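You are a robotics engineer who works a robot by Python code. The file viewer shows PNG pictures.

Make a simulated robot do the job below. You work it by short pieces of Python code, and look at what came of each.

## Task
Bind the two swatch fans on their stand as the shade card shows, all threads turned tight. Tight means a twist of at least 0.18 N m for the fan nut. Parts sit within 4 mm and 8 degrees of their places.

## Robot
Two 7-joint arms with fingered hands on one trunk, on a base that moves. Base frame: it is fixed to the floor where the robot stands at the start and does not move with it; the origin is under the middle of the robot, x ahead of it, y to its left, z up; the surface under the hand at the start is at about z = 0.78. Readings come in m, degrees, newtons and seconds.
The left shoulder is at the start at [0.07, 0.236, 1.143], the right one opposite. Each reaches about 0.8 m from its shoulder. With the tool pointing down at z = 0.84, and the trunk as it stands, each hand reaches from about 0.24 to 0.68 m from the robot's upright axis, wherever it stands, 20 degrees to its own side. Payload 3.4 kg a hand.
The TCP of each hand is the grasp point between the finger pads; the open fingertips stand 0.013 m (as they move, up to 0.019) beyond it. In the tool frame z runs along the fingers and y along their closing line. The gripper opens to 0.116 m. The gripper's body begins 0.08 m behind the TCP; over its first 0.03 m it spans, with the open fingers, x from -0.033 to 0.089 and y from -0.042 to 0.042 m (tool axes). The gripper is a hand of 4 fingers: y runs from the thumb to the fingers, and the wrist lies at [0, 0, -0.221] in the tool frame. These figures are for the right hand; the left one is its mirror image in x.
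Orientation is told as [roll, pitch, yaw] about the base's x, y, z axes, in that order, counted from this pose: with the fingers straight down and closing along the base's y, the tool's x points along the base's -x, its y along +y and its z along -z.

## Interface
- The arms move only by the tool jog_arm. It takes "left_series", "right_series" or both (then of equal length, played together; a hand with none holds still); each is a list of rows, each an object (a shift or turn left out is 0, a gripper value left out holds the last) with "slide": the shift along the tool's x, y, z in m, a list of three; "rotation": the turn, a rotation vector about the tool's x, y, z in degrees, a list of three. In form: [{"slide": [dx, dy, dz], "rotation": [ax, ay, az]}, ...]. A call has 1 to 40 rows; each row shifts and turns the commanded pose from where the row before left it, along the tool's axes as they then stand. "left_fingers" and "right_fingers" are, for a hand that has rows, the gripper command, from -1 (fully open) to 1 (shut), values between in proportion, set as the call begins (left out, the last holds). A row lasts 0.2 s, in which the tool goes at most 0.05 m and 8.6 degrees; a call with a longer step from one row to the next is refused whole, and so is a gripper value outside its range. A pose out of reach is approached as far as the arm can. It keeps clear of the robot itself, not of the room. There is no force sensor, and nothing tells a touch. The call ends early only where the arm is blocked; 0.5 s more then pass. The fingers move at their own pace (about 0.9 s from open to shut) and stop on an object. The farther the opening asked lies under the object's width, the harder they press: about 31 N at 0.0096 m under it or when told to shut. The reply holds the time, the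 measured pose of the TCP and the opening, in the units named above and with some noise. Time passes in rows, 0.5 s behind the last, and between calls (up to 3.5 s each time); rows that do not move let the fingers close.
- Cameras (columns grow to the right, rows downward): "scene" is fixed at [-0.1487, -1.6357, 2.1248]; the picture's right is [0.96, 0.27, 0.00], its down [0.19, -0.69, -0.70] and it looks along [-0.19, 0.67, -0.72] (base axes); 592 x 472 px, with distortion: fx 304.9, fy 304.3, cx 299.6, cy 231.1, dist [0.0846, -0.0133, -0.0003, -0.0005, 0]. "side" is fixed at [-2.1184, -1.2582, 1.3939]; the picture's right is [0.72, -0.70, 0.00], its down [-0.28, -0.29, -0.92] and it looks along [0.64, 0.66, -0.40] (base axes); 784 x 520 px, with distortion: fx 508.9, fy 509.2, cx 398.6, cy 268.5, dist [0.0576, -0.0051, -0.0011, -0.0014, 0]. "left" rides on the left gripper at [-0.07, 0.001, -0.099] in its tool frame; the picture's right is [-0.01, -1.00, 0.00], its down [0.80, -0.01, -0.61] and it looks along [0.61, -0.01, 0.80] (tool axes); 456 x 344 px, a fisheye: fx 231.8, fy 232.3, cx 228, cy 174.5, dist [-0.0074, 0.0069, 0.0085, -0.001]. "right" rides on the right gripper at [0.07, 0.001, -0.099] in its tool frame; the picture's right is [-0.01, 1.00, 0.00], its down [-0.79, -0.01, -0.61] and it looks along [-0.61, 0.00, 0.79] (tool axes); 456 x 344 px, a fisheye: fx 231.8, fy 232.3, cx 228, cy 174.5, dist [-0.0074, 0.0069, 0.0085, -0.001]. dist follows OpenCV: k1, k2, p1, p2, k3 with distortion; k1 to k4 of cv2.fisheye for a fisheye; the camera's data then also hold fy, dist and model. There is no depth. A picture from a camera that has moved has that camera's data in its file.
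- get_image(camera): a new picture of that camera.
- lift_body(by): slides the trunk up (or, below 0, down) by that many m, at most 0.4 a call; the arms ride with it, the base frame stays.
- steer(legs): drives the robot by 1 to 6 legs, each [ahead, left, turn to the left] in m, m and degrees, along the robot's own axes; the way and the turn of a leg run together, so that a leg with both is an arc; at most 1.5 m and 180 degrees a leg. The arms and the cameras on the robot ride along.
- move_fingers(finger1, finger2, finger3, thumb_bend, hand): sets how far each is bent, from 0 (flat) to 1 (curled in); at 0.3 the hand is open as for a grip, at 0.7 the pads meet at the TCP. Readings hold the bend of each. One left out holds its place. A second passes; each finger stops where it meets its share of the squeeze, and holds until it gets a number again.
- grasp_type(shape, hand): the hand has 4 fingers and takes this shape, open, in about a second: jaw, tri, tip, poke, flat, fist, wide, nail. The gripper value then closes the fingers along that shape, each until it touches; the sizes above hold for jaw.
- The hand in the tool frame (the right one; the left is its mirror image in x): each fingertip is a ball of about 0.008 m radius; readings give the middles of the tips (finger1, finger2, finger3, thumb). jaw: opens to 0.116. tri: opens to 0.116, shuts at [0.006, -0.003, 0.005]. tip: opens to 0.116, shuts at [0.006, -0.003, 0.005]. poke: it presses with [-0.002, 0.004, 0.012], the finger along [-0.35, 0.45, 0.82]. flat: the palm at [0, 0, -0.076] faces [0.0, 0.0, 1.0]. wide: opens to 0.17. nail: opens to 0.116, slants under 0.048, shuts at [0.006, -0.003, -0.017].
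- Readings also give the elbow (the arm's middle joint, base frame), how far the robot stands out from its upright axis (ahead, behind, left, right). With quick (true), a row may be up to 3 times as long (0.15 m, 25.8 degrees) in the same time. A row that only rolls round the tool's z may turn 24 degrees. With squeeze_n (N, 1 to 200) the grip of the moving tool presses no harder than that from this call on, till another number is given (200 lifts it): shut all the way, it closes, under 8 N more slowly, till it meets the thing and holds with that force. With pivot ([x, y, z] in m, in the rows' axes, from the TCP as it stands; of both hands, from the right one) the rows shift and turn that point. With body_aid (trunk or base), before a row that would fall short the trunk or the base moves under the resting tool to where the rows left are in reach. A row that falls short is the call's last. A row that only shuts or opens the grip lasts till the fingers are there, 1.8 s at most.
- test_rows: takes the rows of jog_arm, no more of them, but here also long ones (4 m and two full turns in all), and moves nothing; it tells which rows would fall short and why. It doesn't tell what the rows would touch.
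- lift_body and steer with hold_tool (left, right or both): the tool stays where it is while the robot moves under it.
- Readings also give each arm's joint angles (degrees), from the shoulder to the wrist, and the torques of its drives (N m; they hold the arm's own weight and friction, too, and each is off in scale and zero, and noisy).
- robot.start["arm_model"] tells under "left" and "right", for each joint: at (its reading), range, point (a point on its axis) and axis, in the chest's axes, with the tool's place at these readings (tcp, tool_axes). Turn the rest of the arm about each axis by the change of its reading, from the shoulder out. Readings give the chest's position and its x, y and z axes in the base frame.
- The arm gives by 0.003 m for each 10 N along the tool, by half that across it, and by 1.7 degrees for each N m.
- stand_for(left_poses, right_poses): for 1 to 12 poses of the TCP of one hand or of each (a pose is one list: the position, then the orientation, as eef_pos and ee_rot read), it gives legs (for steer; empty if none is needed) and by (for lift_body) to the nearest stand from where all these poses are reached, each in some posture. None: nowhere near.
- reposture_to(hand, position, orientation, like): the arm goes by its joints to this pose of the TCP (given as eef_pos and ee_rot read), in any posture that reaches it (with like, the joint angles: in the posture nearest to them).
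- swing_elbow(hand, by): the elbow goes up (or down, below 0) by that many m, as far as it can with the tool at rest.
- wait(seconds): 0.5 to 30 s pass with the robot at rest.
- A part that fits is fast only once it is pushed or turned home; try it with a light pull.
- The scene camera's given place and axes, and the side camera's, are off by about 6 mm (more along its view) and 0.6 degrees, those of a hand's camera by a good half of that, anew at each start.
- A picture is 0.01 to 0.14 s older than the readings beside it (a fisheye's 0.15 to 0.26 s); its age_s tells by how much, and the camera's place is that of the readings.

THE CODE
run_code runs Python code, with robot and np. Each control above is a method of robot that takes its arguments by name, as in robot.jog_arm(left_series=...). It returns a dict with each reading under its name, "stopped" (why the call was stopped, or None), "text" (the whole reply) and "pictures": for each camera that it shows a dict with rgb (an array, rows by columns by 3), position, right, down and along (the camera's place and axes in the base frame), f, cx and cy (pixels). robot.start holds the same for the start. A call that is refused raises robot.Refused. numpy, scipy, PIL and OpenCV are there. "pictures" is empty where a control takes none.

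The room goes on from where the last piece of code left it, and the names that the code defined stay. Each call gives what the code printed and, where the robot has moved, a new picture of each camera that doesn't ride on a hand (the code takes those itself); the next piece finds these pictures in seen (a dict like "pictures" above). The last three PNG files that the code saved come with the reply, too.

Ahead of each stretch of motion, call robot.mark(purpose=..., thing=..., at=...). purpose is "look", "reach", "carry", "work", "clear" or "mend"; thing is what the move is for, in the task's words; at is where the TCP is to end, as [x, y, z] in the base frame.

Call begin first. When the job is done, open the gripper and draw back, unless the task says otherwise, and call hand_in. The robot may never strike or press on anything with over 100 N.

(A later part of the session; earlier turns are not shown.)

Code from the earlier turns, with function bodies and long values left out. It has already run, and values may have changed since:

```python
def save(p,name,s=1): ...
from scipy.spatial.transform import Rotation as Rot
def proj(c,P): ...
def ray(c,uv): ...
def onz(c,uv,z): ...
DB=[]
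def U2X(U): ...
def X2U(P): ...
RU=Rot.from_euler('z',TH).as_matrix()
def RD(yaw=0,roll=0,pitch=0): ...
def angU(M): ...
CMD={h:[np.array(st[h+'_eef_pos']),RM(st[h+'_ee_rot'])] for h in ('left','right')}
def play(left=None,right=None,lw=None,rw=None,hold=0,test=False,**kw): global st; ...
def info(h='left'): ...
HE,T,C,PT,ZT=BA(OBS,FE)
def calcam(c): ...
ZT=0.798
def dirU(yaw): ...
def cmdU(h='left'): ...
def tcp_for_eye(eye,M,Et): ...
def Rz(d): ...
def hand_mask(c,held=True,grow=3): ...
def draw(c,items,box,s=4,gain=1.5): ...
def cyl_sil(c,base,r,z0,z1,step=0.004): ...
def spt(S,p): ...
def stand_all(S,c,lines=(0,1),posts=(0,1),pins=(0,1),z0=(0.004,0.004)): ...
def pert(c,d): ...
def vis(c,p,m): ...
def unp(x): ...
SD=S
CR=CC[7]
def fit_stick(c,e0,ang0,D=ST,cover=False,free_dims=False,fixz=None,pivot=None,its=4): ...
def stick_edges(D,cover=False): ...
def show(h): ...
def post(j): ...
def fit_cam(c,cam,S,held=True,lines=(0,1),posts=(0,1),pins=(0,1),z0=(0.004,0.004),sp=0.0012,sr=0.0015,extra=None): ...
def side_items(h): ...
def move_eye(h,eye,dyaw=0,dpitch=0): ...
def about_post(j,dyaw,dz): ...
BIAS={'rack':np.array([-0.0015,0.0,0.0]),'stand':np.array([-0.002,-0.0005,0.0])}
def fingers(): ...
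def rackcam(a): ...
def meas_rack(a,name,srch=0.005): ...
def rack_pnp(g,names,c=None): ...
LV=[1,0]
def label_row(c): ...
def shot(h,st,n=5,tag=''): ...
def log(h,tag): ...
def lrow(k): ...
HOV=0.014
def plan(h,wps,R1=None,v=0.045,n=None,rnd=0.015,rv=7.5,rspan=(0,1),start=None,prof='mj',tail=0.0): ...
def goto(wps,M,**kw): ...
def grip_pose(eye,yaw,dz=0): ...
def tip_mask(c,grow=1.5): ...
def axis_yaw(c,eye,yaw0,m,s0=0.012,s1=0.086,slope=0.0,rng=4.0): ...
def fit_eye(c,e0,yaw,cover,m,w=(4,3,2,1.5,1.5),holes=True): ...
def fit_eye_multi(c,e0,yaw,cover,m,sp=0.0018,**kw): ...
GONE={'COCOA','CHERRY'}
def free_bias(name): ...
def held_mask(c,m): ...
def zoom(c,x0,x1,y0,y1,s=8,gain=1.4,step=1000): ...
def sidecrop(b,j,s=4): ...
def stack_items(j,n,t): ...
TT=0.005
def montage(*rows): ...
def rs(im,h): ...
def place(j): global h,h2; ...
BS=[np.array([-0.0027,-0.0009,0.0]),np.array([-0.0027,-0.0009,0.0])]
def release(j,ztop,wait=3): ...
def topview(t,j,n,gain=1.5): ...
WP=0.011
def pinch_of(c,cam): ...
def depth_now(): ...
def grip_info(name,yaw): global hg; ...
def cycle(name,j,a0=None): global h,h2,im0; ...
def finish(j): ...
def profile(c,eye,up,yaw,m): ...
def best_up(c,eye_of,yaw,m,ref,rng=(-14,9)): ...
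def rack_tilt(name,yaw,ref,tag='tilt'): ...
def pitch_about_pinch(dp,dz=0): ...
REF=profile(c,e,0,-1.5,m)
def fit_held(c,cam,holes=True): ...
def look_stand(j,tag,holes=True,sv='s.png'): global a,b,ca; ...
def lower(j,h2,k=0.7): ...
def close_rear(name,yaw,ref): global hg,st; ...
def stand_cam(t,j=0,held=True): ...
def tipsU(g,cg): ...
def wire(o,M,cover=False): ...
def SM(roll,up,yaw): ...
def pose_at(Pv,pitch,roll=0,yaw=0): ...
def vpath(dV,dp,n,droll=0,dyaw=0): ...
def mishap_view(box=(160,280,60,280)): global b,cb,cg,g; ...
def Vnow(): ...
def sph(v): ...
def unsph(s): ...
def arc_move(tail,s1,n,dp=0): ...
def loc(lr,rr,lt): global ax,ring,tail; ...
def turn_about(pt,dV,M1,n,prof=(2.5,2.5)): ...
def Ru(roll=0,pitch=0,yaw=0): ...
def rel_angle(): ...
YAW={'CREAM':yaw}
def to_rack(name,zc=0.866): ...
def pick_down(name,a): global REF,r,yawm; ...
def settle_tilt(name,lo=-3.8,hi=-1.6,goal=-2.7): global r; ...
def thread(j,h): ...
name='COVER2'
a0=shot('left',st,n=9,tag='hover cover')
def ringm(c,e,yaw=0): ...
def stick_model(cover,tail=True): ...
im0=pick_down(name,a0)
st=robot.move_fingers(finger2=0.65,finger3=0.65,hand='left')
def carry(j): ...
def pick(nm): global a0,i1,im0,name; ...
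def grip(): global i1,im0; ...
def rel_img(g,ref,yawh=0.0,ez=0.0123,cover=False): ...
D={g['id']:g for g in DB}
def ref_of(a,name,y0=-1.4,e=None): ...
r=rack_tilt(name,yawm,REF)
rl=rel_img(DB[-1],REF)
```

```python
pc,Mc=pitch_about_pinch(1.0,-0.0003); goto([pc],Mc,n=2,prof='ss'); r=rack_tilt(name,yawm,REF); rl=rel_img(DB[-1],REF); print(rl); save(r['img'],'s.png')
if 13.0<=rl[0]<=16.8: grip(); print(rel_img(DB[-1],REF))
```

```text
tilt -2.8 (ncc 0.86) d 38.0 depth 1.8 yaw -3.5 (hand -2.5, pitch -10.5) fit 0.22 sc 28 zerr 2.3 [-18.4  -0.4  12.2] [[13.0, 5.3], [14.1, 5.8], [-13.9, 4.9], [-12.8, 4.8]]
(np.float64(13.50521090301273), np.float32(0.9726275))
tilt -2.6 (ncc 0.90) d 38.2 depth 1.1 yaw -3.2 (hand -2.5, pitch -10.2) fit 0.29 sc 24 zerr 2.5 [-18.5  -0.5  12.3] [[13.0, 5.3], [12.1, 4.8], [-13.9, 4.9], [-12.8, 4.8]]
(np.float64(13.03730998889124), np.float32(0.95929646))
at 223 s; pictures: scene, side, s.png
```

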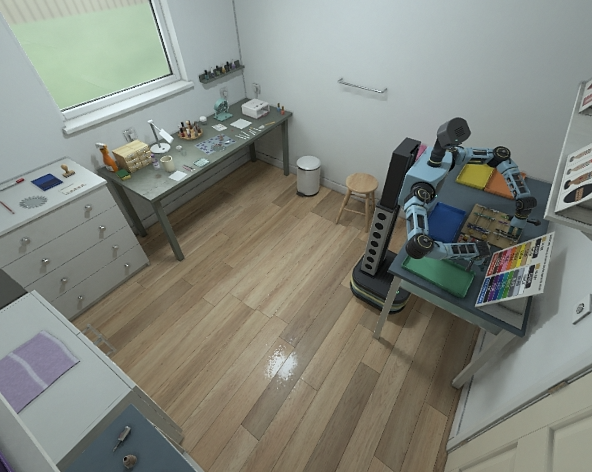

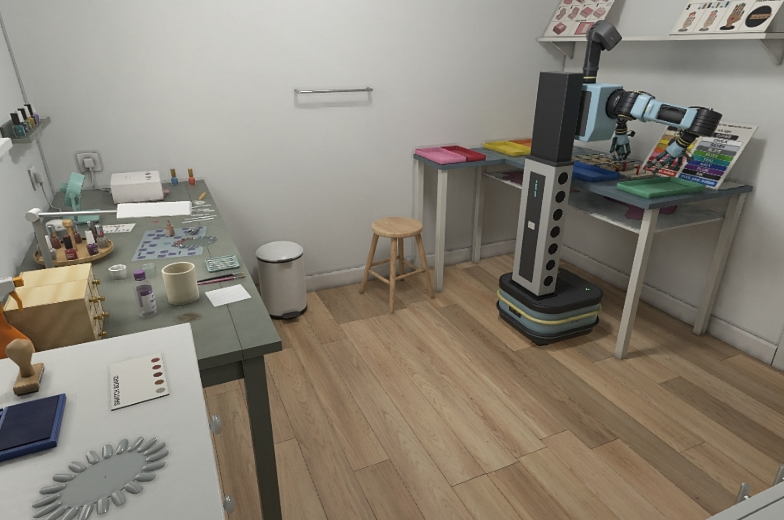

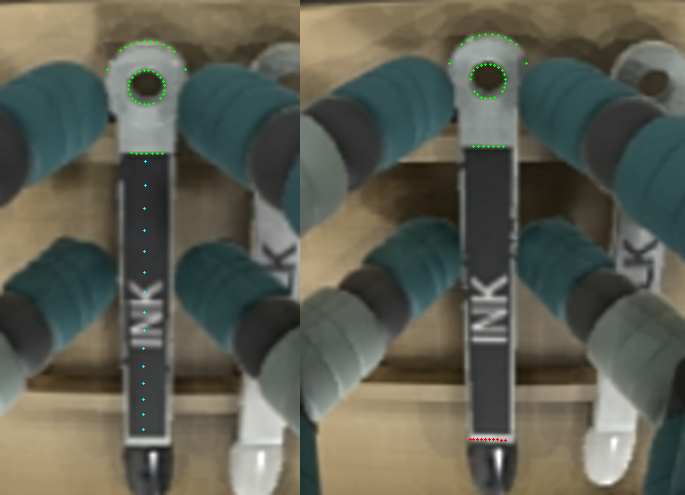

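```python
info(); print(st['text'][-600:])
carry(1); h=look_stand(1,'over post')
```

```text
t 222.7 left U [0.6882 0.1533 0.8062] ang [  0.1 -10.2  -2.5] err mm [-2.6  0.9  2.4] w 0.0117 bend [0.66, 0.67, 0.66, 0.66]
_shape: jaw
right_bend: [0.3, 0.3, 0.3, 0.3]
right_fingertips: [[0.0192, 0.0656, 0.0048], [-0.0193, 0.0664, 0.005], [-0.0186, -0.066, 0.0052], [0.0194, -0.0661, 0.0046]]
right_joint angles: [67.0, 69.7, -83.0, 115.2, -80.3, 59.9, 38.3]
right_joint torques: [7.8, 2.97, 6.22, 1.43, 0.3, -0.32, -0.06]
right_elbow: [0.1134, -0.6141, 1.1001]
trunk travel left (down, up): [-0.65, 0.29]
robot x, y, heading: [0.1018, -0.0999, -19.6]
stands out: [0.634, 0.263, 0.464, 0.55]
chest position: [0.1035, -0.0975, 1.1451]
chest axes: [[0.9425, -0.3343, -0.002], [0.3343, 0.9425, 0.0002], [0.0018, -0.0009, 1.0]]
 cam 0.21 n 80 | depth 1.5 up -0.8 (0.79) yaw -0.4 med 0.33 sc 26 | eye-post [-0.4  1.7 10.6] true-cmd [-4.2  0.   1. ] [[13.0, 5.3], [14.2, 5.7], [-10.3, 4.7], [-12.8, 4.8]]
at 226 s; pictures: scene, side, s.png
```

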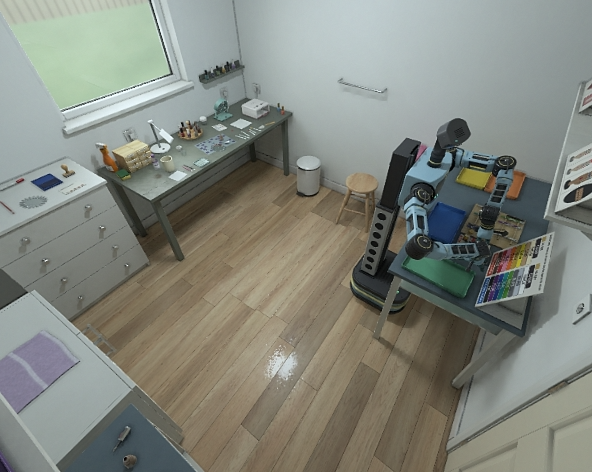

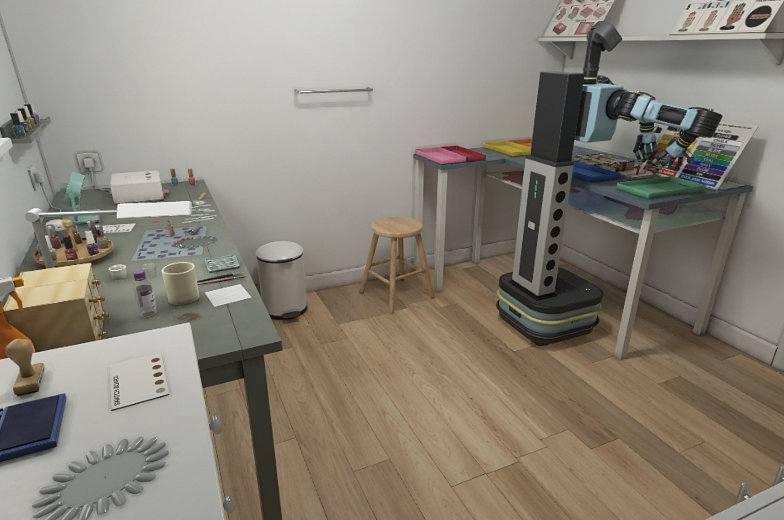

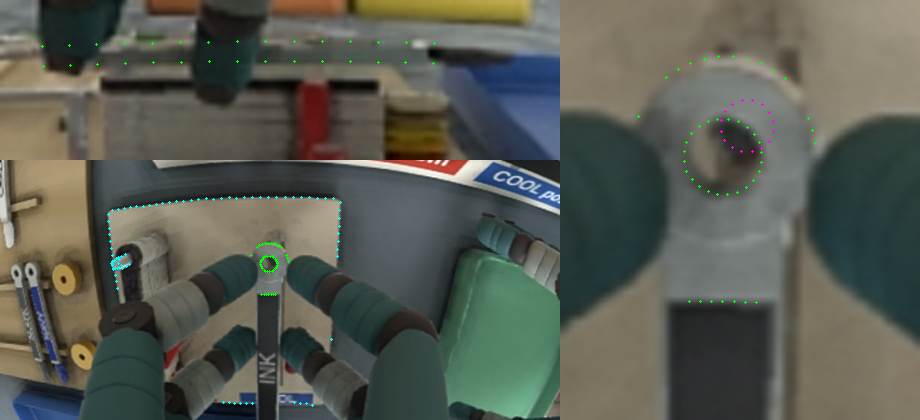

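```python
h2=thread(1,h); save(h2['img'],'s.png')
```

```text
cam 0.27 n 79 | depth 1.5 up -0.6 (0.82) yaw -0.3 med 0.18 sc 31 | eye-post [-0.5  0.   7.3] true-cmd [-4.5 -0.3  0.6] [[13.0, 5.3], [14.2, 5.7], [-10.3, 4.7], [-12.8, 4.8]]
 cam 0.29 n 84 | depth -1.5 up 4.2 (0.15) yaw 2.0 med 0.42 sc 12 | eye-post [ 1.3  0.8 -6.3] true-cmd [-4.2 -0.5 -0.7] [[13.0, 5.3], [12.5, 6.7], [-11.4, 4.9], [-12.8, 4.8]]
at 229 s; pictures: scene, side, s.png
```

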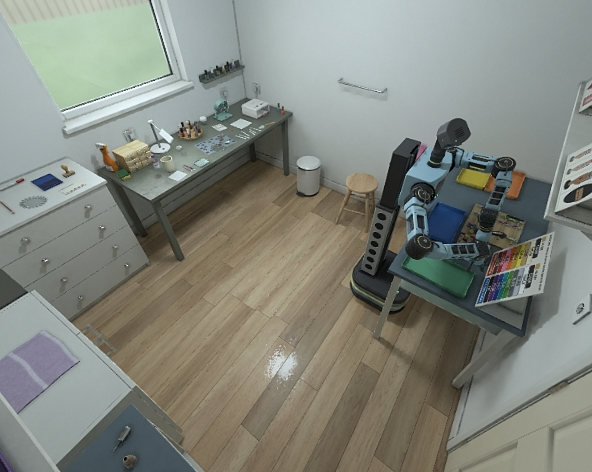

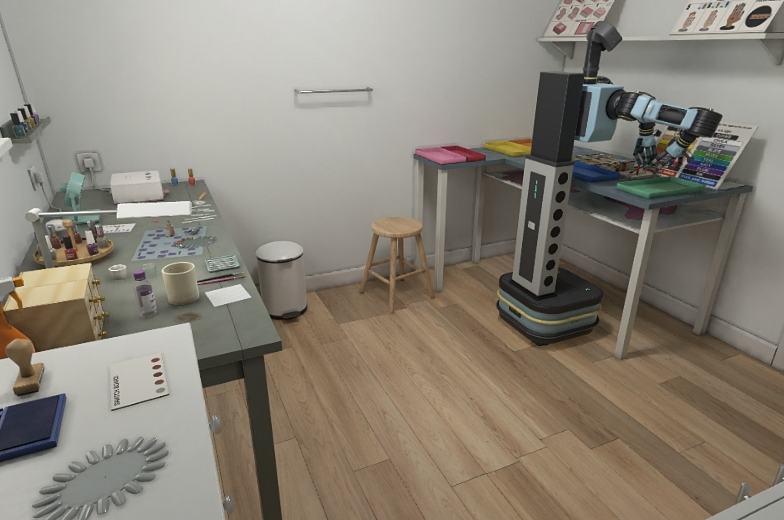

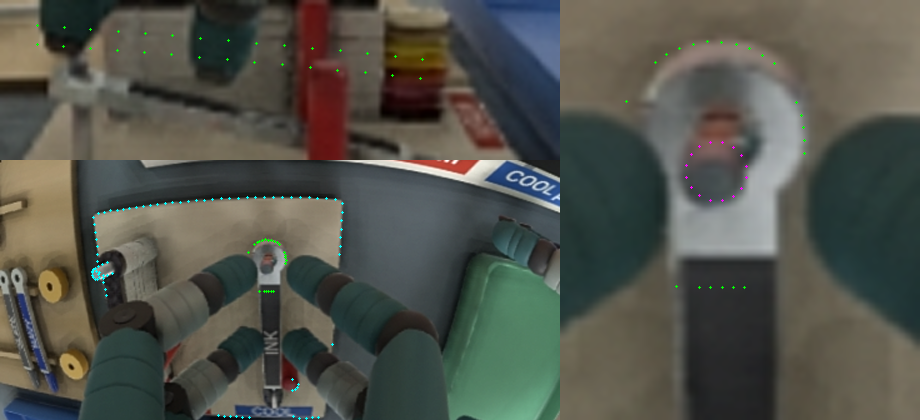

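```python
a=shot('left',st,n=5,tag='ink slip'); b=shot('right',st,n=5,tag='obs')
save(np.hstack([zoom(b,160,310,120,230,5)[::-1],rs(zoom(a,170,270,85,275,4),550)]),'s.png'); info(); print(fingers())
```

```text
t 229.2 left U [ 0.561  -0.113   0.8513] ang [  0.  -12.1   0.7] err mm [-1.7 -0.1 -2.2] w 0.0117 bend [0.66, 0.67, 0.67, 0.66]
[[13.0, 5.3], [12.5, 6.7], [-11.4, 4.9], [-12.8, 4.8]]
at 229 s; pictures: s.png
```

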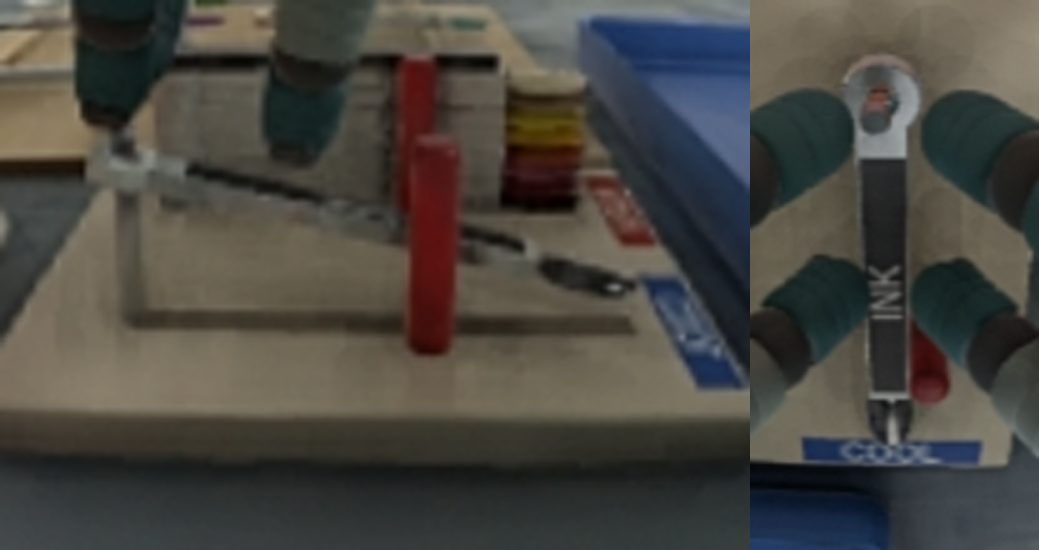

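```python
def onv(c,px,v):
    o=X2U(c['position']); d=X2U(ray(c,px)); return o+d*(v-o[1])/d[1]
def spx(x,y): return np.array([160+x/5-0.5,230-y/5-0.5])
for nm,q in [('ring top',(125,152)),('ring bot',(125,185)),('post foot',(133,322)),('front nail',(105,127)),('rear nail',(292,163)),('tail',(625,290))]:
    print(nm,onv(CR,spx(*q),post(1)[1]).round(4))
c0=cmdU(); robot.mark(purpose='mend',thing='INK swatch',at=list(map(float,U2X(c0-[0,0,0.022]))))
st=robot.move_fingers(finger2=0.635,finger3=0.635,hand='left')
goto([c0-[0,0,0.022]],None,n=6,prof='ss')
a=shot('left',st,n=3,tag='ink slip'); b=shot('right',st,n=3,tag='obs')
save(np.hstack([zoom(b,160,310,120,230,4)[::-1],rs(zoom(a,170,270,85,275,4),440)]),'s.png'); info(); print(fingers())
```

```text
ring top [ 0.5798 -0.1117  0.8312]
ring bot [ 0.5802 -0.1117  0.8239]
post foot [ 0.5804 -0.1117  0.7919]
front nail [ 0.5838 -0.1117  0.8366]
rear nail [ 0.5446 -0.1117  0.8288]
tail [ 0.4715 -0.1117  0.8009]
t 231.7 left U [ 0.56   -0.1123  0.8299] ang [  0.  -12.1   0.7] err mm [-2.7  0.6 -1.6] w 0.0117 bend [0.66, 0.63, 0.63, 0.66]
[[13.0, 5.3], [18.6, 5.0], [-18.6, 3.8], [-12.8, 4.8]]
at 232 s; pictures: scene, side, s.png
```

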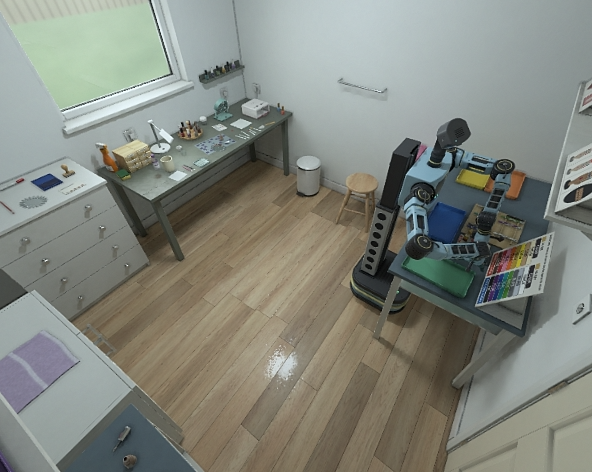

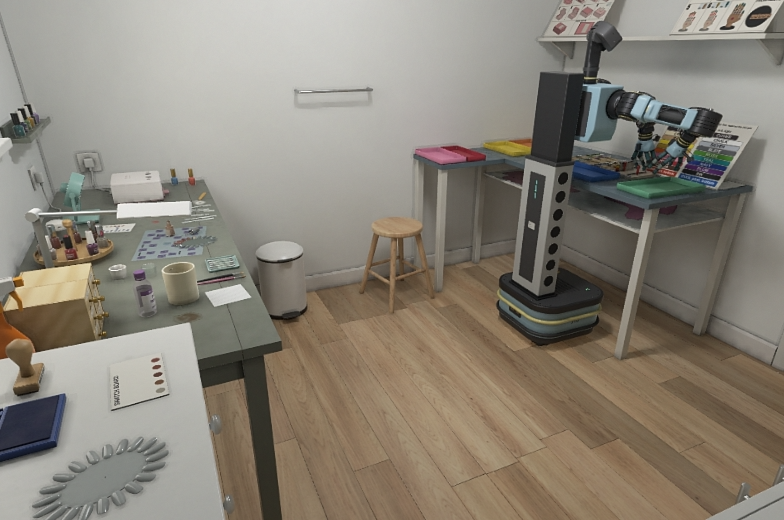

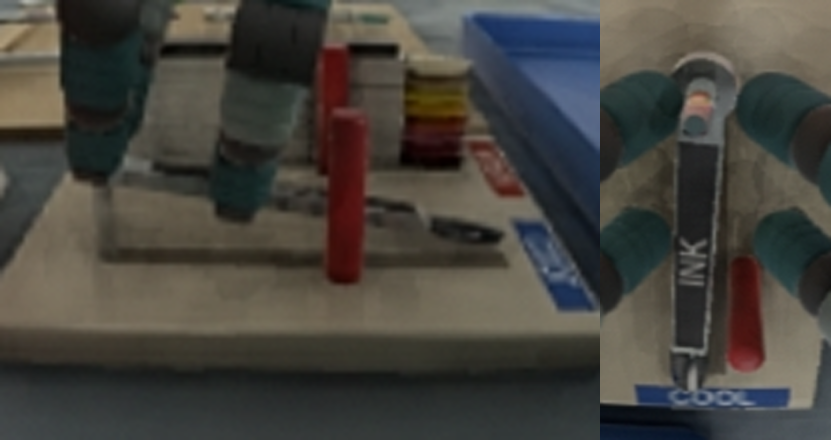

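```python
ca,dx,med,pts=fit_cam(a,pert(calcam(a),np.r_[U2X(np.array([-0.002,0.0,0])),0,0,0]),SD,posts=(0,),lines=(),z0=(0.044,0.03))
pn,pt,Mt=pinch_of(a,ca); print(med,'tcp-post',((pt-post(1))*1e3).round(1),'pinch',((pn-post(1))*1e3).round(1),pn[2],'front',((pt+X2U(Mt@np.array([-0.019,0,0.0045]))-post(1))*1e3).round(1),angU(Mt),'true-cmd',((pt-cmdU())*1e3).round(1))
it=[(proj(ca,U2X(np.array([post(1)-[0,0,z] for z in np.arange(0,0.06,0.005)]))),(255,0,255)),(pts[1],(0,255,255))]
save(np.hstack([draw(a,it,(170,270,85,275),4),rs(zoom(b,165,255,155,205,8)[::-1],500)[:500].repeat(1,0)[:500] if False else draw(a,[],(190,250,95,209),760/114)[:760]]),'s.png')
```

```text
0.3415435920393122 tcp-post [-21.5  -1.1 -18.6] pinch [-39.1  -1.3 -27.1] 0.8239277349364224 front [ -2.   -0.9 -18.9] [ -0.3026 -12.3149   0.769 ] true-cmd [-4.3  0.1  1. ]
at 232 s; pictures: s.png
```

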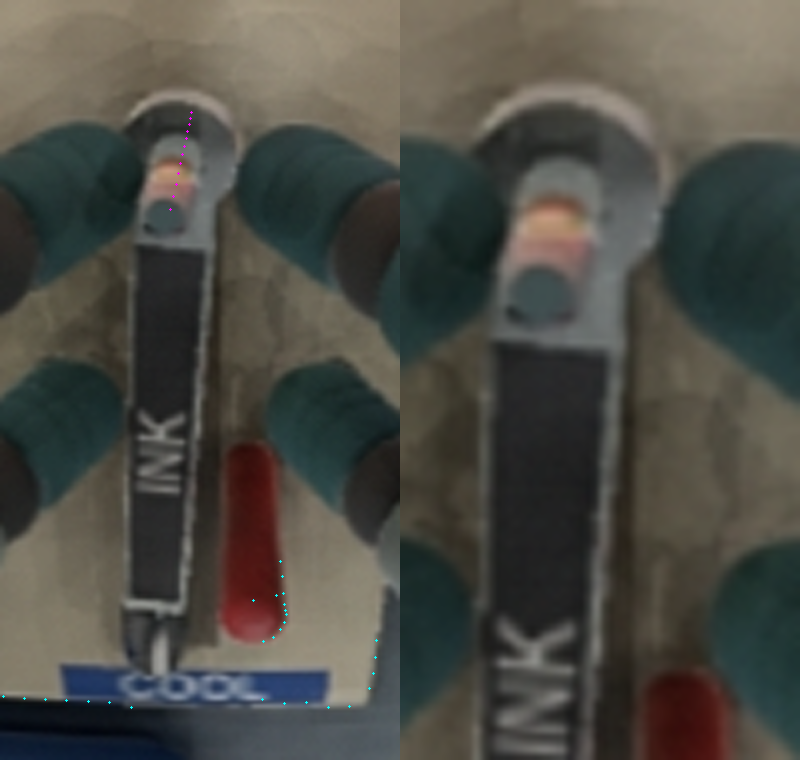

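```python
c0=cmdU(); robot.mark(purpose='mend',thing='INK swatch',at=list(map(float,U2X(c0+[0,0.0012,-0.0185]))))
goto([c0+[0.0005,0.0013,-0.004],c0+[0.0005,0.0013,-0.0185]],None,n=6,prof='ss',rnd=0.003)
a=shot('left',st,n=3,tag='ink slip'); b=shot('right',st,n=3,tag='obs')
save(np.hstack([zoom(b,160,310,120,230,4)[::-1],rs(zoom(a,170,270,85,275,4),440)]),'s.png'); info(); print(fingers())
```

```text
t 233.6 left U [ 0.5617 -0.111   0.8118] ang [  0.  -12.1   0.7] err mm [-1.6  0.6 -1.2] w 0.0117 bend [0.66, 0.63, 0.63, 0.66]
[[13.0, 5.3], [18.6, 5.0], [-18.6, 3.8], [-12.8, 4.8]]
at 234 s; pictures: scene, side, s.png
```

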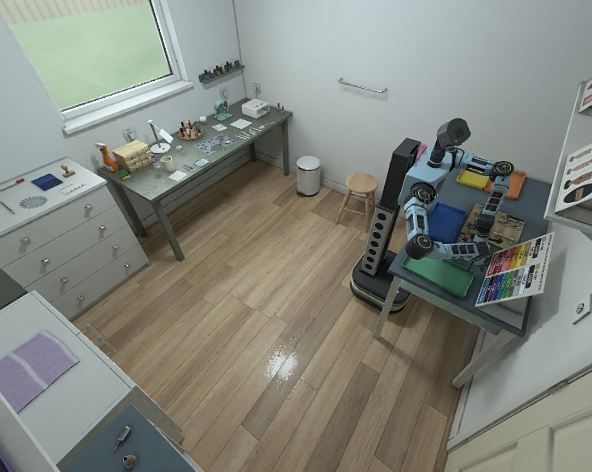

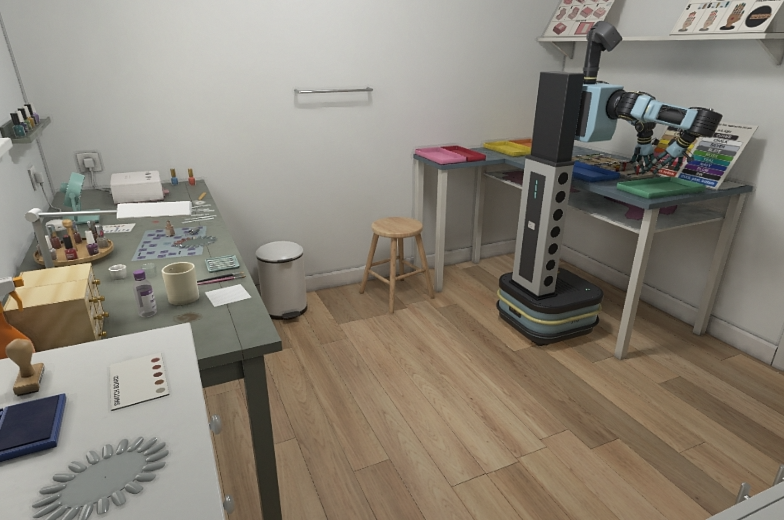

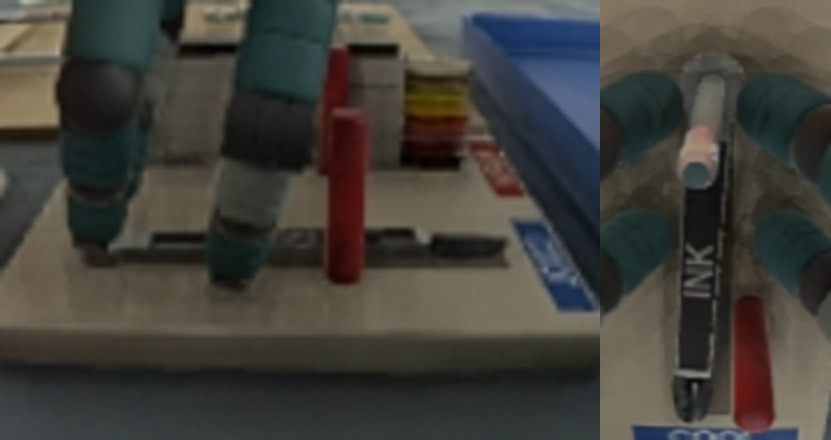

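```python
st=robot.move_fingers(finger2=0.692,finger3=0.675,hand='left'); print(fingers())
a=shot('left',st,n=3,tag='ink sq'); i1=rs(zoom(a,170,270,85,275,4),440)
release(1,0.872,wait=2); b=shot('right',st,n=3,tag='obs'); t=shot('left',st,n=3,tag='after')
y,im=topview(t,1,LV[1]); print(y,LV)
save(np.hstack([i1,rs(im,440),zoom(b,160,310,120,230,4)[::-1]]),'s.png')
```

```text
[[13.0, 5.3], [14.9, 4.7], [-11.4, 5.2], [-12.8, 4.8]]
-4.000000000000007 [9, 1]
at 237 s; pictures: scene, side, s.png
```

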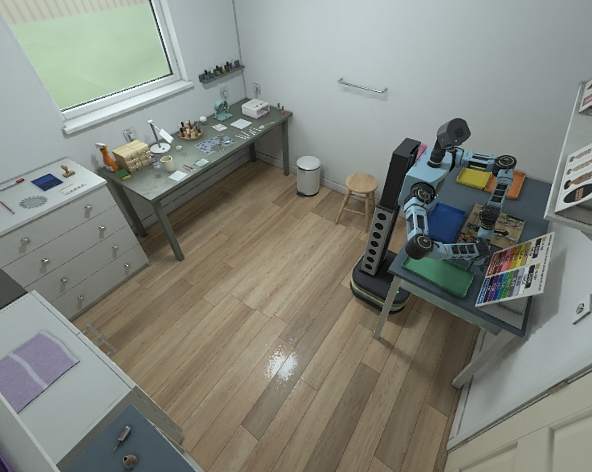

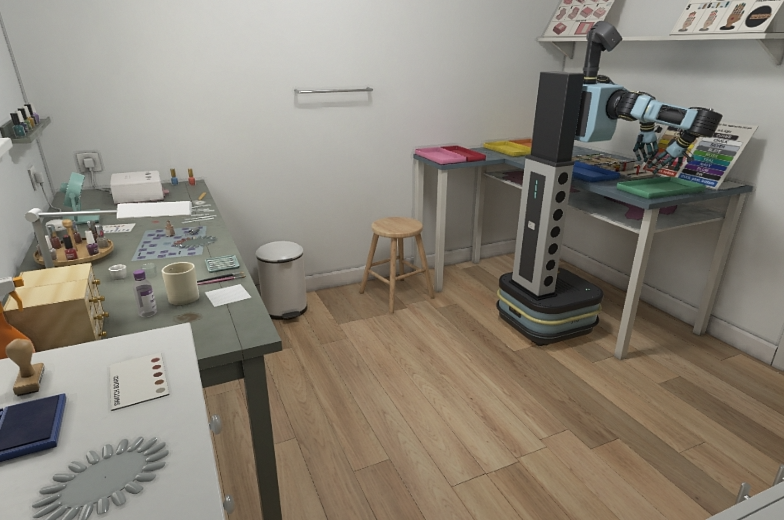

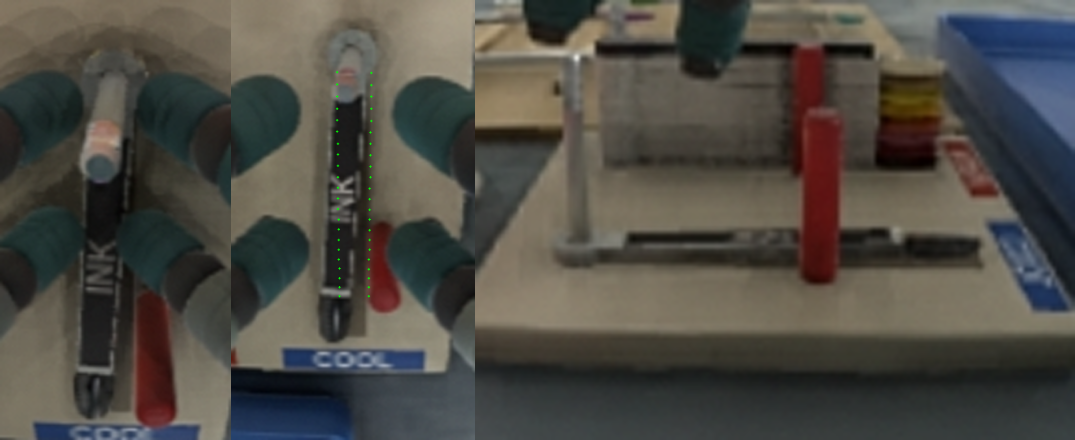

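```python
import linecache
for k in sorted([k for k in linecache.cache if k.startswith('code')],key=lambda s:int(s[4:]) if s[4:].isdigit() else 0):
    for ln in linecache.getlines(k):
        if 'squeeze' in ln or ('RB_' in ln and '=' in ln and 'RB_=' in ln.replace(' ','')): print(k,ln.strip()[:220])
print(st['text'][:1500])
```

```text
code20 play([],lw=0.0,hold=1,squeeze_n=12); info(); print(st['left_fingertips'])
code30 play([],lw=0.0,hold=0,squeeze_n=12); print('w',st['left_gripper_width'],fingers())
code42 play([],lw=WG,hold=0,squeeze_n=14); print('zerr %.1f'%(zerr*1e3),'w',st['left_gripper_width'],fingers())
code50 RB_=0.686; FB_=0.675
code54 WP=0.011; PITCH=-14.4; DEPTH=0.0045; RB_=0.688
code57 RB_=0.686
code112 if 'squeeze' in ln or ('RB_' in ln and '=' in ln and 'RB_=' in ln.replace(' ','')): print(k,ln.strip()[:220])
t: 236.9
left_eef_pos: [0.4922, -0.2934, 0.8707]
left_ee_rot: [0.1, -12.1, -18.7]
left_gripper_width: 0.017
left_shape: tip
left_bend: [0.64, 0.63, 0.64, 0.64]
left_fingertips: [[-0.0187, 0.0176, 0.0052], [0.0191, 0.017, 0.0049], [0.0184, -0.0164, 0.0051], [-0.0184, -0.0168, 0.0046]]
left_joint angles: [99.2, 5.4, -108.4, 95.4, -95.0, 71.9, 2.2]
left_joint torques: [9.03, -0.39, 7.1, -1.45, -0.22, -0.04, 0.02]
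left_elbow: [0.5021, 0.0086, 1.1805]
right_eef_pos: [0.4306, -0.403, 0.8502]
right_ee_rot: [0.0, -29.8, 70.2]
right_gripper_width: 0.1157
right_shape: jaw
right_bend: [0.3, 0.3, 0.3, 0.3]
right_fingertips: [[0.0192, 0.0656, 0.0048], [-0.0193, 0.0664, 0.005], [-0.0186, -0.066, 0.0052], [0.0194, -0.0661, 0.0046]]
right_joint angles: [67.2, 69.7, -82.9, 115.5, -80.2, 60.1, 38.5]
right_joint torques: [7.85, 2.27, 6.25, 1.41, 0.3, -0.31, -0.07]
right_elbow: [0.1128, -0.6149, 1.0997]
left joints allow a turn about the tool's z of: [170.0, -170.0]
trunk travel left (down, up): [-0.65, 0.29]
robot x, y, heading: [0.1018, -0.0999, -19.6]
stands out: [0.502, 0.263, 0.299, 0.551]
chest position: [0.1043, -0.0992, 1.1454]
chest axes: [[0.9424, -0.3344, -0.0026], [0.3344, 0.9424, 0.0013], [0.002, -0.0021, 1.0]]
at 237 s; pictures: none, as the robot has not moved
```

```python
POFF=[np.zeros(3),np.array([-0.0006,0.0004,0])]
def post(j): return spt(SD,[0,-j*SD['sp'],SD['H']])+POFF[j]
BS[1]=np.array([-0.0043,-0.0002,0.0005]); PITCH=-11.0
def rel_now(): 
    x=rel_img(DB[-1],REF,cover='COVER' in name); print('   rel %.1f (%.2f)'%x); return x[0]
def pick(nm):
    global name,a0,im0
    name=nm; a0=to_rack(name); im0=pick_down(name,a0); save(im0,'s.png'); seat()
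def seat():
    global r,im0
    rl=rel_now()
    for _ in range(2):
        if rl>=14.6: break
        dp=(16.0-rl)/2.3+(0.2 if r['up']>-0.5 else 0)
        pc,Mc=pitch_about_pinch(min(dp,2.0),-0.0002); goto([pc],Mc,n=2,prof='ss'); r=rack_tilt(name,yawm,REF); rl=rel_now()
    im0=np.hstack([im0[:,:300],r['img']]); save(im0,'s.png')
    assert 14.2<=rl<=17.4 and (r['ncc']>0.6 or 'COVER' in name),'tilt'
    grip()
def grip():
    global i1,im0
    i1=close_rear(name,yawm,REF); im0=np.hstack([im0[:,:300],i1]); save(im0,'s.png'); rl=rel_now()
    assert 13.2<=rl<=16.8 and (hg['ncc']>0.6 or 'COVER' in name),'grip'
pick('PLUM')
```

```text
PLUM eye off mm [ 2.7 -3.5] yaw 1.4 fit 0.27 sc 21 corr [  1.4  -5.3 -13.2]
tilt -1.0 (ncc 0.81) d 38.0 depth -7.2 yaw 0.2 (hand 1.0, pitch -10.5) fit 0.23 sc 16 zerr 9.0 [-16.8  -4.3  19.1] [[12.4, 5.1], [12.1, 4.0], [-14.0, 4.6], [-13.3, 3.6]]
   rel 16.3 (0.18)
tilt 2.0 (ncc 0.37) d 35.3 depth -8.0 yaw -2.6 (hand 1.0, pitch -10.5) fit 0.56 sc 15 zerr 7.1 [-14.9   1.3  16.7] [[12.4, 5.1], [12.6, 2.0], [-11.2, 4.0], [-13.3, 3.6]]
   rel 16.7 (0.18)
Traceback (most recent call last):
  File "code113", line 23, in <module>
    pick('PLUM')
    ~~~~^^^^^^^^
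  File "code113", line 8, in pick
    name=nm; a0=to_rack(name); im0=pick_down(name,a0); save(im0,'s.png'); seat()
                                                                          ~~~~^^
  File "code113", line 18, in seat
    grip()
    ~~~~^^
  File "code113", line 22, in grip
    assert 13.2<=rl<=16.8 and (hg['ncc']>0.6 or 'COVER' in name),'grip'
           ^^^^^^^^^^^^^^^^^^^^^^^^^^^^^^^^^^^^^^^^^^^^^^^^^^^^^
AssertionError: grip
at 244 s; pictures: scene, side, s.png
```

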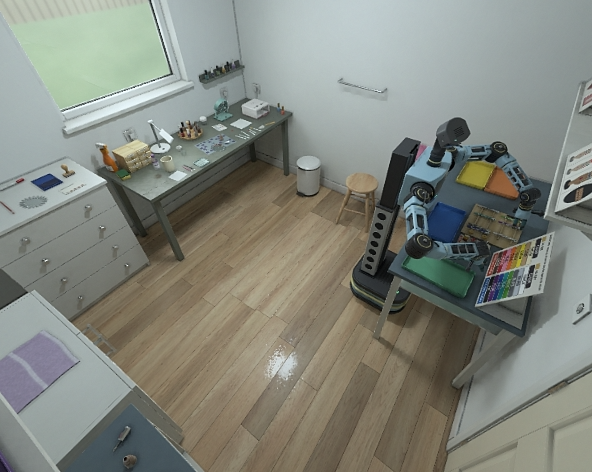

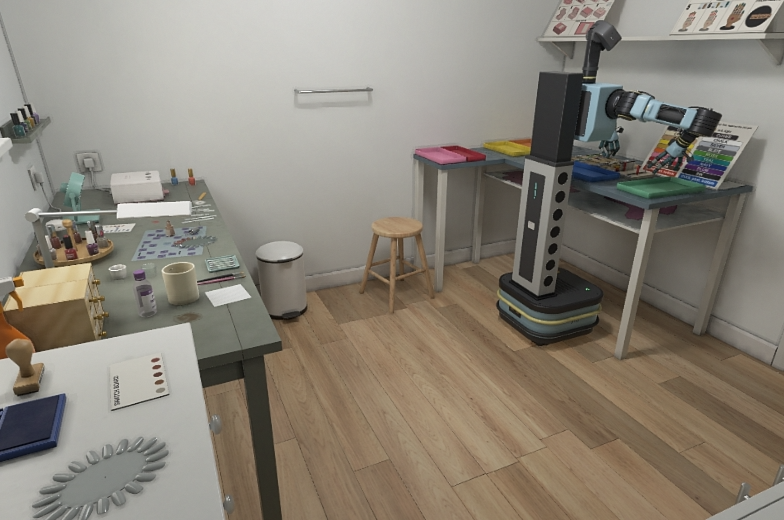

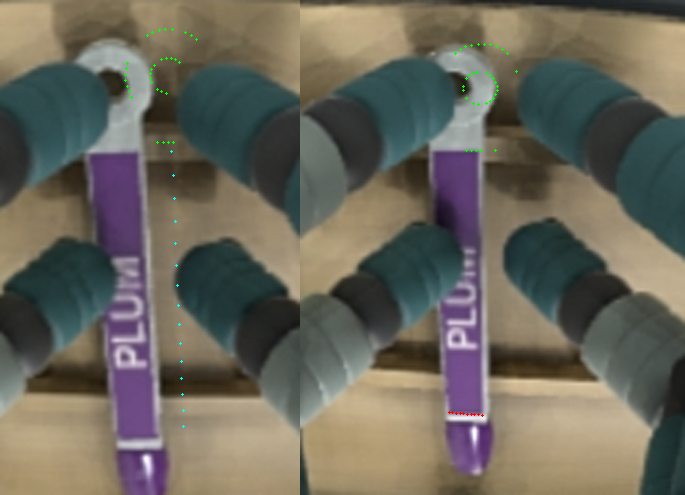

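```python
GONE.discard('PLUM')
g=DB[-1]; c=calcam(g); m=tip_mask(g,0.5)
e0=X2U(onz(c,np.array([150+155/2.75,95+86/2.75]),ZT)); e,rm,sc,pts=fit_eye_multi(c,e0,1.5,False,m,sp=0.001); yaw=axis_yaw(c,e,1.5,m)
c1,_=rackcam(a0); e1=X2U(onz(c1,np.array([170+111/3,95+84/3]),ZT)); e1,rm1,sc1,p1=fit_eye_multi(c1,e1,1.5,False,tip_mask(a0),sp=0.001); y1=axis_yaw(c1,e1,1.5,tip_mask(a0))
print(((e-PT['PLUM'])*1e3).round(1),rm,sc,yaw,'| hover',((e1-PT['PLUM'])*1e3).round(1),rm1,sc1,y1)
PT['PLUM']=np.r_[(e[:2]+e1[:2])/2,ZT]; YAW['PLUM']=(yaw+y1)/2
p,M=grip_pose(PT['PLUM'],YAW['PLUM']); p=p-BIAS['rack']; c0=cmdU()
robot.mark(purpose='mend',thing='PLUM swatch',at=list(map(float,U2X(p))))
goto([c0+[0,0,0.018],p+[0,0,HOV+0.004],p+[0,0,HOV]],M,n=7,rnd=0.004,rspan=(0.4,0.9),prof='ss',lw=WP,hold=1)
a0=shot('left',st,tag='hover PLUM')
def meas_hover(name,a):
    cover='COVER' in name; c,tp=rackcam(a); m=tip_mask(a); e=PT[name].copy(); e[2]=ZT; y0=YAW.get(name,-1.4)
    e,rm,sc,pts=fit_eye_multi(c,e,y0,cover,m); yaw=axis_yaw(c,e,y0,m)
    print(name,'eye off mm',((e-PT[name])[:2]*1000).round(1),'yaw %.1f fit %.2f sc %.0f'%(yaw,rm,sc))
    return draw(a,[(pts,(0,255,0)),(proj(c,U2X(np.array([e-s*dirU(yaw) for s in np.arange(0.015,0.09,0.005)]))),(0,255,255))],(110,340,70,280),2.5,gain=2.2 if cover else 1.5)
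save(meas_hover('PLUM',a0),'s.png'); print(fingers())
```

```text
[ 1.4  4.1 -0. ] 0.08687814775366837 26.811517423548107 0.5000000000000027 | hover [ 2.2  7.3 -0. ] 0.19455794768737286 22.829408803936214 1.7000000000000037
PLUM eye off mm [-0.3 -1. ] yaw 0.7 fit 0.07 sc 32
[[12.4, 5.1], [13.2, 5.8], [-14.1, 4.0], [-13.3, 3.6]]
at 246 s; pictures: scene, side, s.png
```

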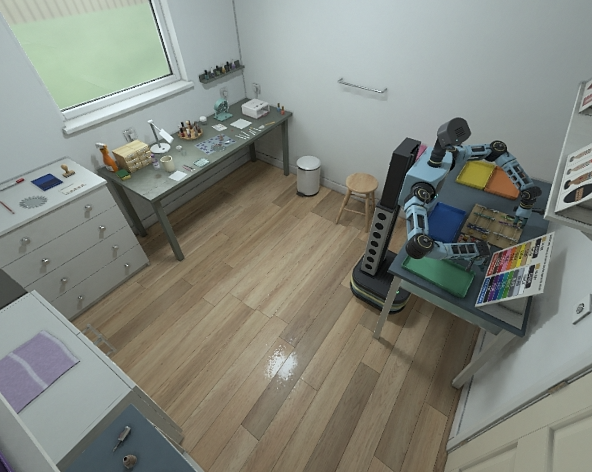

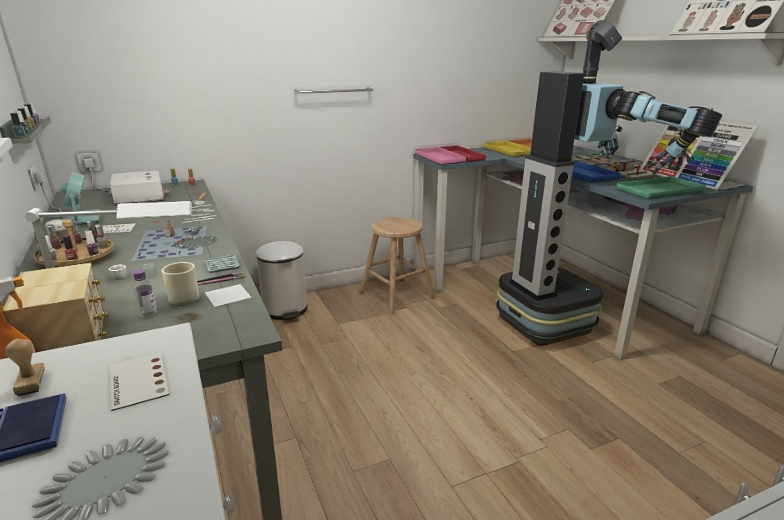

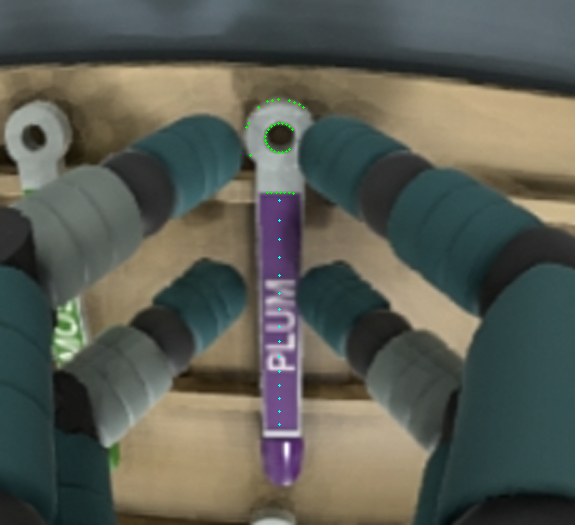

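```python
def pick_down(name,a):
    global REF,yawm,r
    cover='COVER' in name; c,tp=rackcam(a); m=tip_mask(a); e0=PT[name].copy(); e0[2]=ZT; y0=YAW.get(name,-1.4)
    e,rm,sc,pts=max((fit_eye(c,e0+[i*0.002,j*0.002,0],y0,cover,m) for i in (-1,0,1) for j in range(-4,5)),key=lambda r:r[2]); yaw=axis_yaw(c,e,y0,m,rng=6); REF=profile(c,e,0,yaw,m); yawm=yaw
    i0=draw(a,[(pts,(0,255,0)),(proj(c,U2X(np.array([e-s*dirU(yaw) for s in np.arange(0.015,0.09,0.005)]))),(0,255,255))],(170,270,95,260),3,gain=2.2 if cover else 1.5)
    print(name,'eye off mm',((e-PT[name])[:2]*1000).round(1),'yaw %.1f fit %.2f sc %.0f'%(yaw,rm,sc),end=' ')
    if not(rm<0.33 and sc>25 and np.linalg.norm((e-PT[name])[:2])<0.0045 and abs(yaw-y0)<2.5): save(i0,'s.png'); raise RuntimeError('check the picture')
    p,M=grip_pose(e,yaw); pc=cmdU()+(p-tp); Mc=Rz(yaw-y0)@CMD['left'][1]
    print('corr',((pc-cmdU())*1000).round(1))
    goto([pc+[0,0,0.010],pc],Mc,n=5,rspan=(0,0.4),rnd=0.003,prof='tail',hold=1)
    r=rack_tilt(name,yaw,REF); out=np.hstack([i0,r['img']]); save(out,'s.png')
    assert -0.5<r['depth']*1e3+1.5 and abs(r['Et'][1])<0.002,'not down'
    return out
robot.mark(purpose='reach',thing='PLUM swatch',at=list(map(float,U2X(cmdU()-[0,0,HOV]))))
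name='PLUM'; im0=pick_down(name,a0); seat()
```

```text
PLUM eye off mm [-0.3 -1. ] yaw 0.7 fit 0.07 sc 32 corr [ -1.4  -2.  -13.4]
tilt -2.2 (ncc 0.90) d 35.9 depth 1.3 yaw -0.1 (hand 0.6, pitch -11.1) fit 0.22 sc 29 zerr 1.7 [-16.3  -0.3  11.9] [[12.4, 5.1], [13.2, 5.8], [-14.1, 4.0], [-13.3, 3.6]]
   rel 13.5 (0.95)
tilt -4.4 (ncc 0.87) d 36.1 depth 2.6 yaw -0.2 (hand 0.6, pitch -10.1) fit 0.18 sc 29 zerr 1.4 [-16.6  -0.3  11.3] [[12.4, 5.1], [13.6, 5.3], [-14.1, 4.0], [-13.3, 3.6]]
   rel 14.9 (0.94)
tilt -4.8 (ncc 0.67) d 36.1 depth 2.2 yaw -1.9 (hand 0.4, pitch -10.0) fit 0.24 sc 26 zerr 2.1 [-16.5   0.   12. ] [[12.4, 5.1], [13.3, 5.7], [-10.7, 3.9], [-13.3, 3.6]]
   rel 14.8 (0.94)
at 250 s; pictures: scene, side, s.png
```

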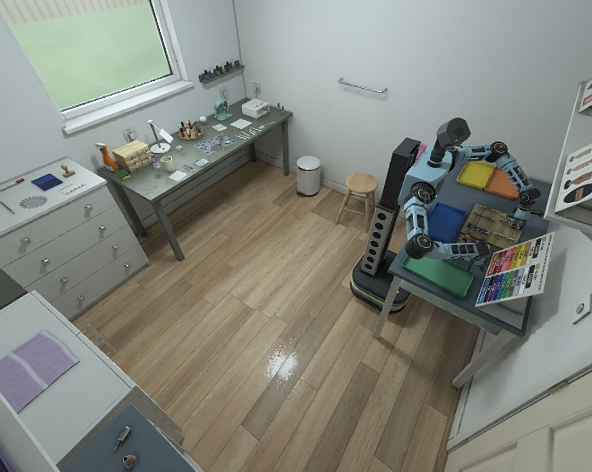

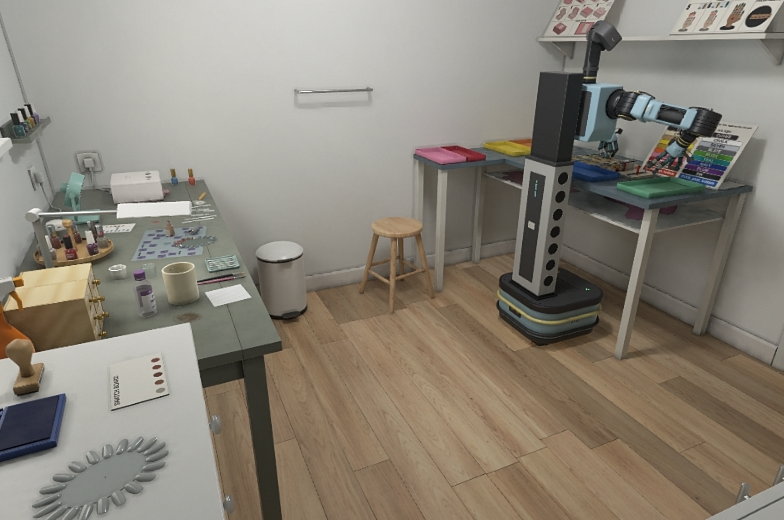

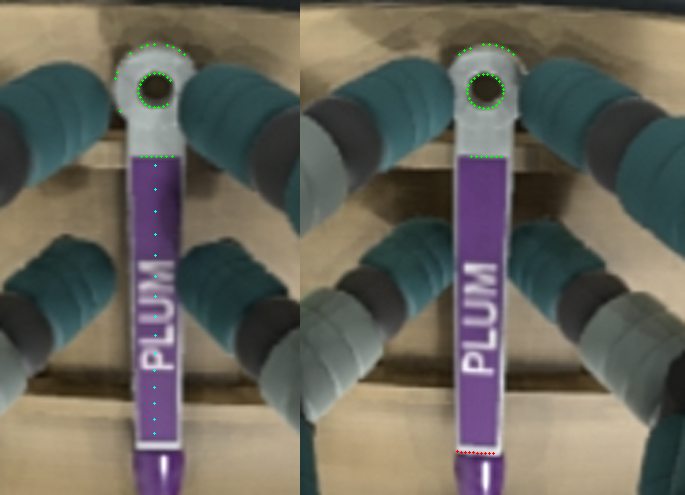

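```python
YT=-1.8
def carry(j):
    dy=SD['yaw']+YT-hg['yaw']; dp=hg['up']+1.0 if hg['up']<-1 else 0.0
    M=Rz(dy)@RU@Rot.from_euler('y',dp,degrees=True).as_matrix()@RU.T@CMD['left'][1]; Mtrue=RD(hg['hyaw']+dy,0.1,hg['hp']+dp)
    tgt=tcp_for_eye(post(j)+[0,0,0.0085],Mtrue,hg['Et'])-BS[j]; c0=cmdU()
    robot.mark(purpose='carry',thing=hg['name'].rstrip('12')+' swatch',at=list(map(float,U2X(tgt-[0,0,0.0665-TT*(LV[j]+1)]))))
    zc=tgt[2]+0.022; d=tgt-c0; d[2]=0; d/=np.linalg.norm(d)
    goto([c0+[0,0,0.03],np.r_[(c0+d*0.04)[:2],zc],np.r_[tgt[:2],zc],tgt],M,rnd=0.02,rspan=(0.08,0.8),prof='tail',hold=1)
def good(h,j): return h['med']<0.56 and (h['ncc']>0.6 or 'COVER' in hg['name']) and h['cmed']<0.5 and h['sc']>16 and abs(h['up'])<6 and np.linalg.norm((h['eye']-post(j))[:2])<0.005
def thread(j,h):
    P=post(j); assert good(h,j)
    for k in range(2):
        off=(P-h['eye'])[:2]
        if np.linalg.norm(off)<(0.0007 if k==0 else 0.0011): break
        pc,Mc=move_eye(h,np.r_[h['eye'][:2]+off,h['eye'][2]])
        goto([pc-[0,0,min(0.003,max(0,h['eye'][2]-P[2]-0.0068))]],Mc,n=3,prof='mj'); h=look_stand(j,'over post 2',sv='s.png'); assert good(h,j)
    e=h['eye'].copy(); off=(P-e)[:2]*0.8
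    pc,Mc=move_eye(h,np.r_[e[:2]+off,e[2]]); dz=e[2]-(P[2]-0.005)
    pl=[(U2X(pc-[0,0,0.0005]),Mc)]; pl+=plan('left',[pc-[0,0,dz]],Mc,n=6,start=pl[-1],prof='ss')
    play(pl,hold=0)
    h2=look_stand(j,'threaded',holes=False,sv=None); h2['yaw0']=h['yaw']; h2['up0']=h['up']; h2['Et0']=h['Et']; h2['himg']=h['img']
    return h2
carry(1); h=look_stand(1,'over post')
```

```text
cam 0.23 n 80 | depth 2.1 up -0.2 (0.89) yaw -0.5 med 0.20 sc 27 | eye-post [ 1.1 -0.1  8.1] true-cmd [-3.6 -0.8  0.2] [[12.4, 5.1], [14.2, 7.2], [-10.7, 3.9], [-13.3, 3.6]]
at 255 s; pictures: scene, side, s.png
```

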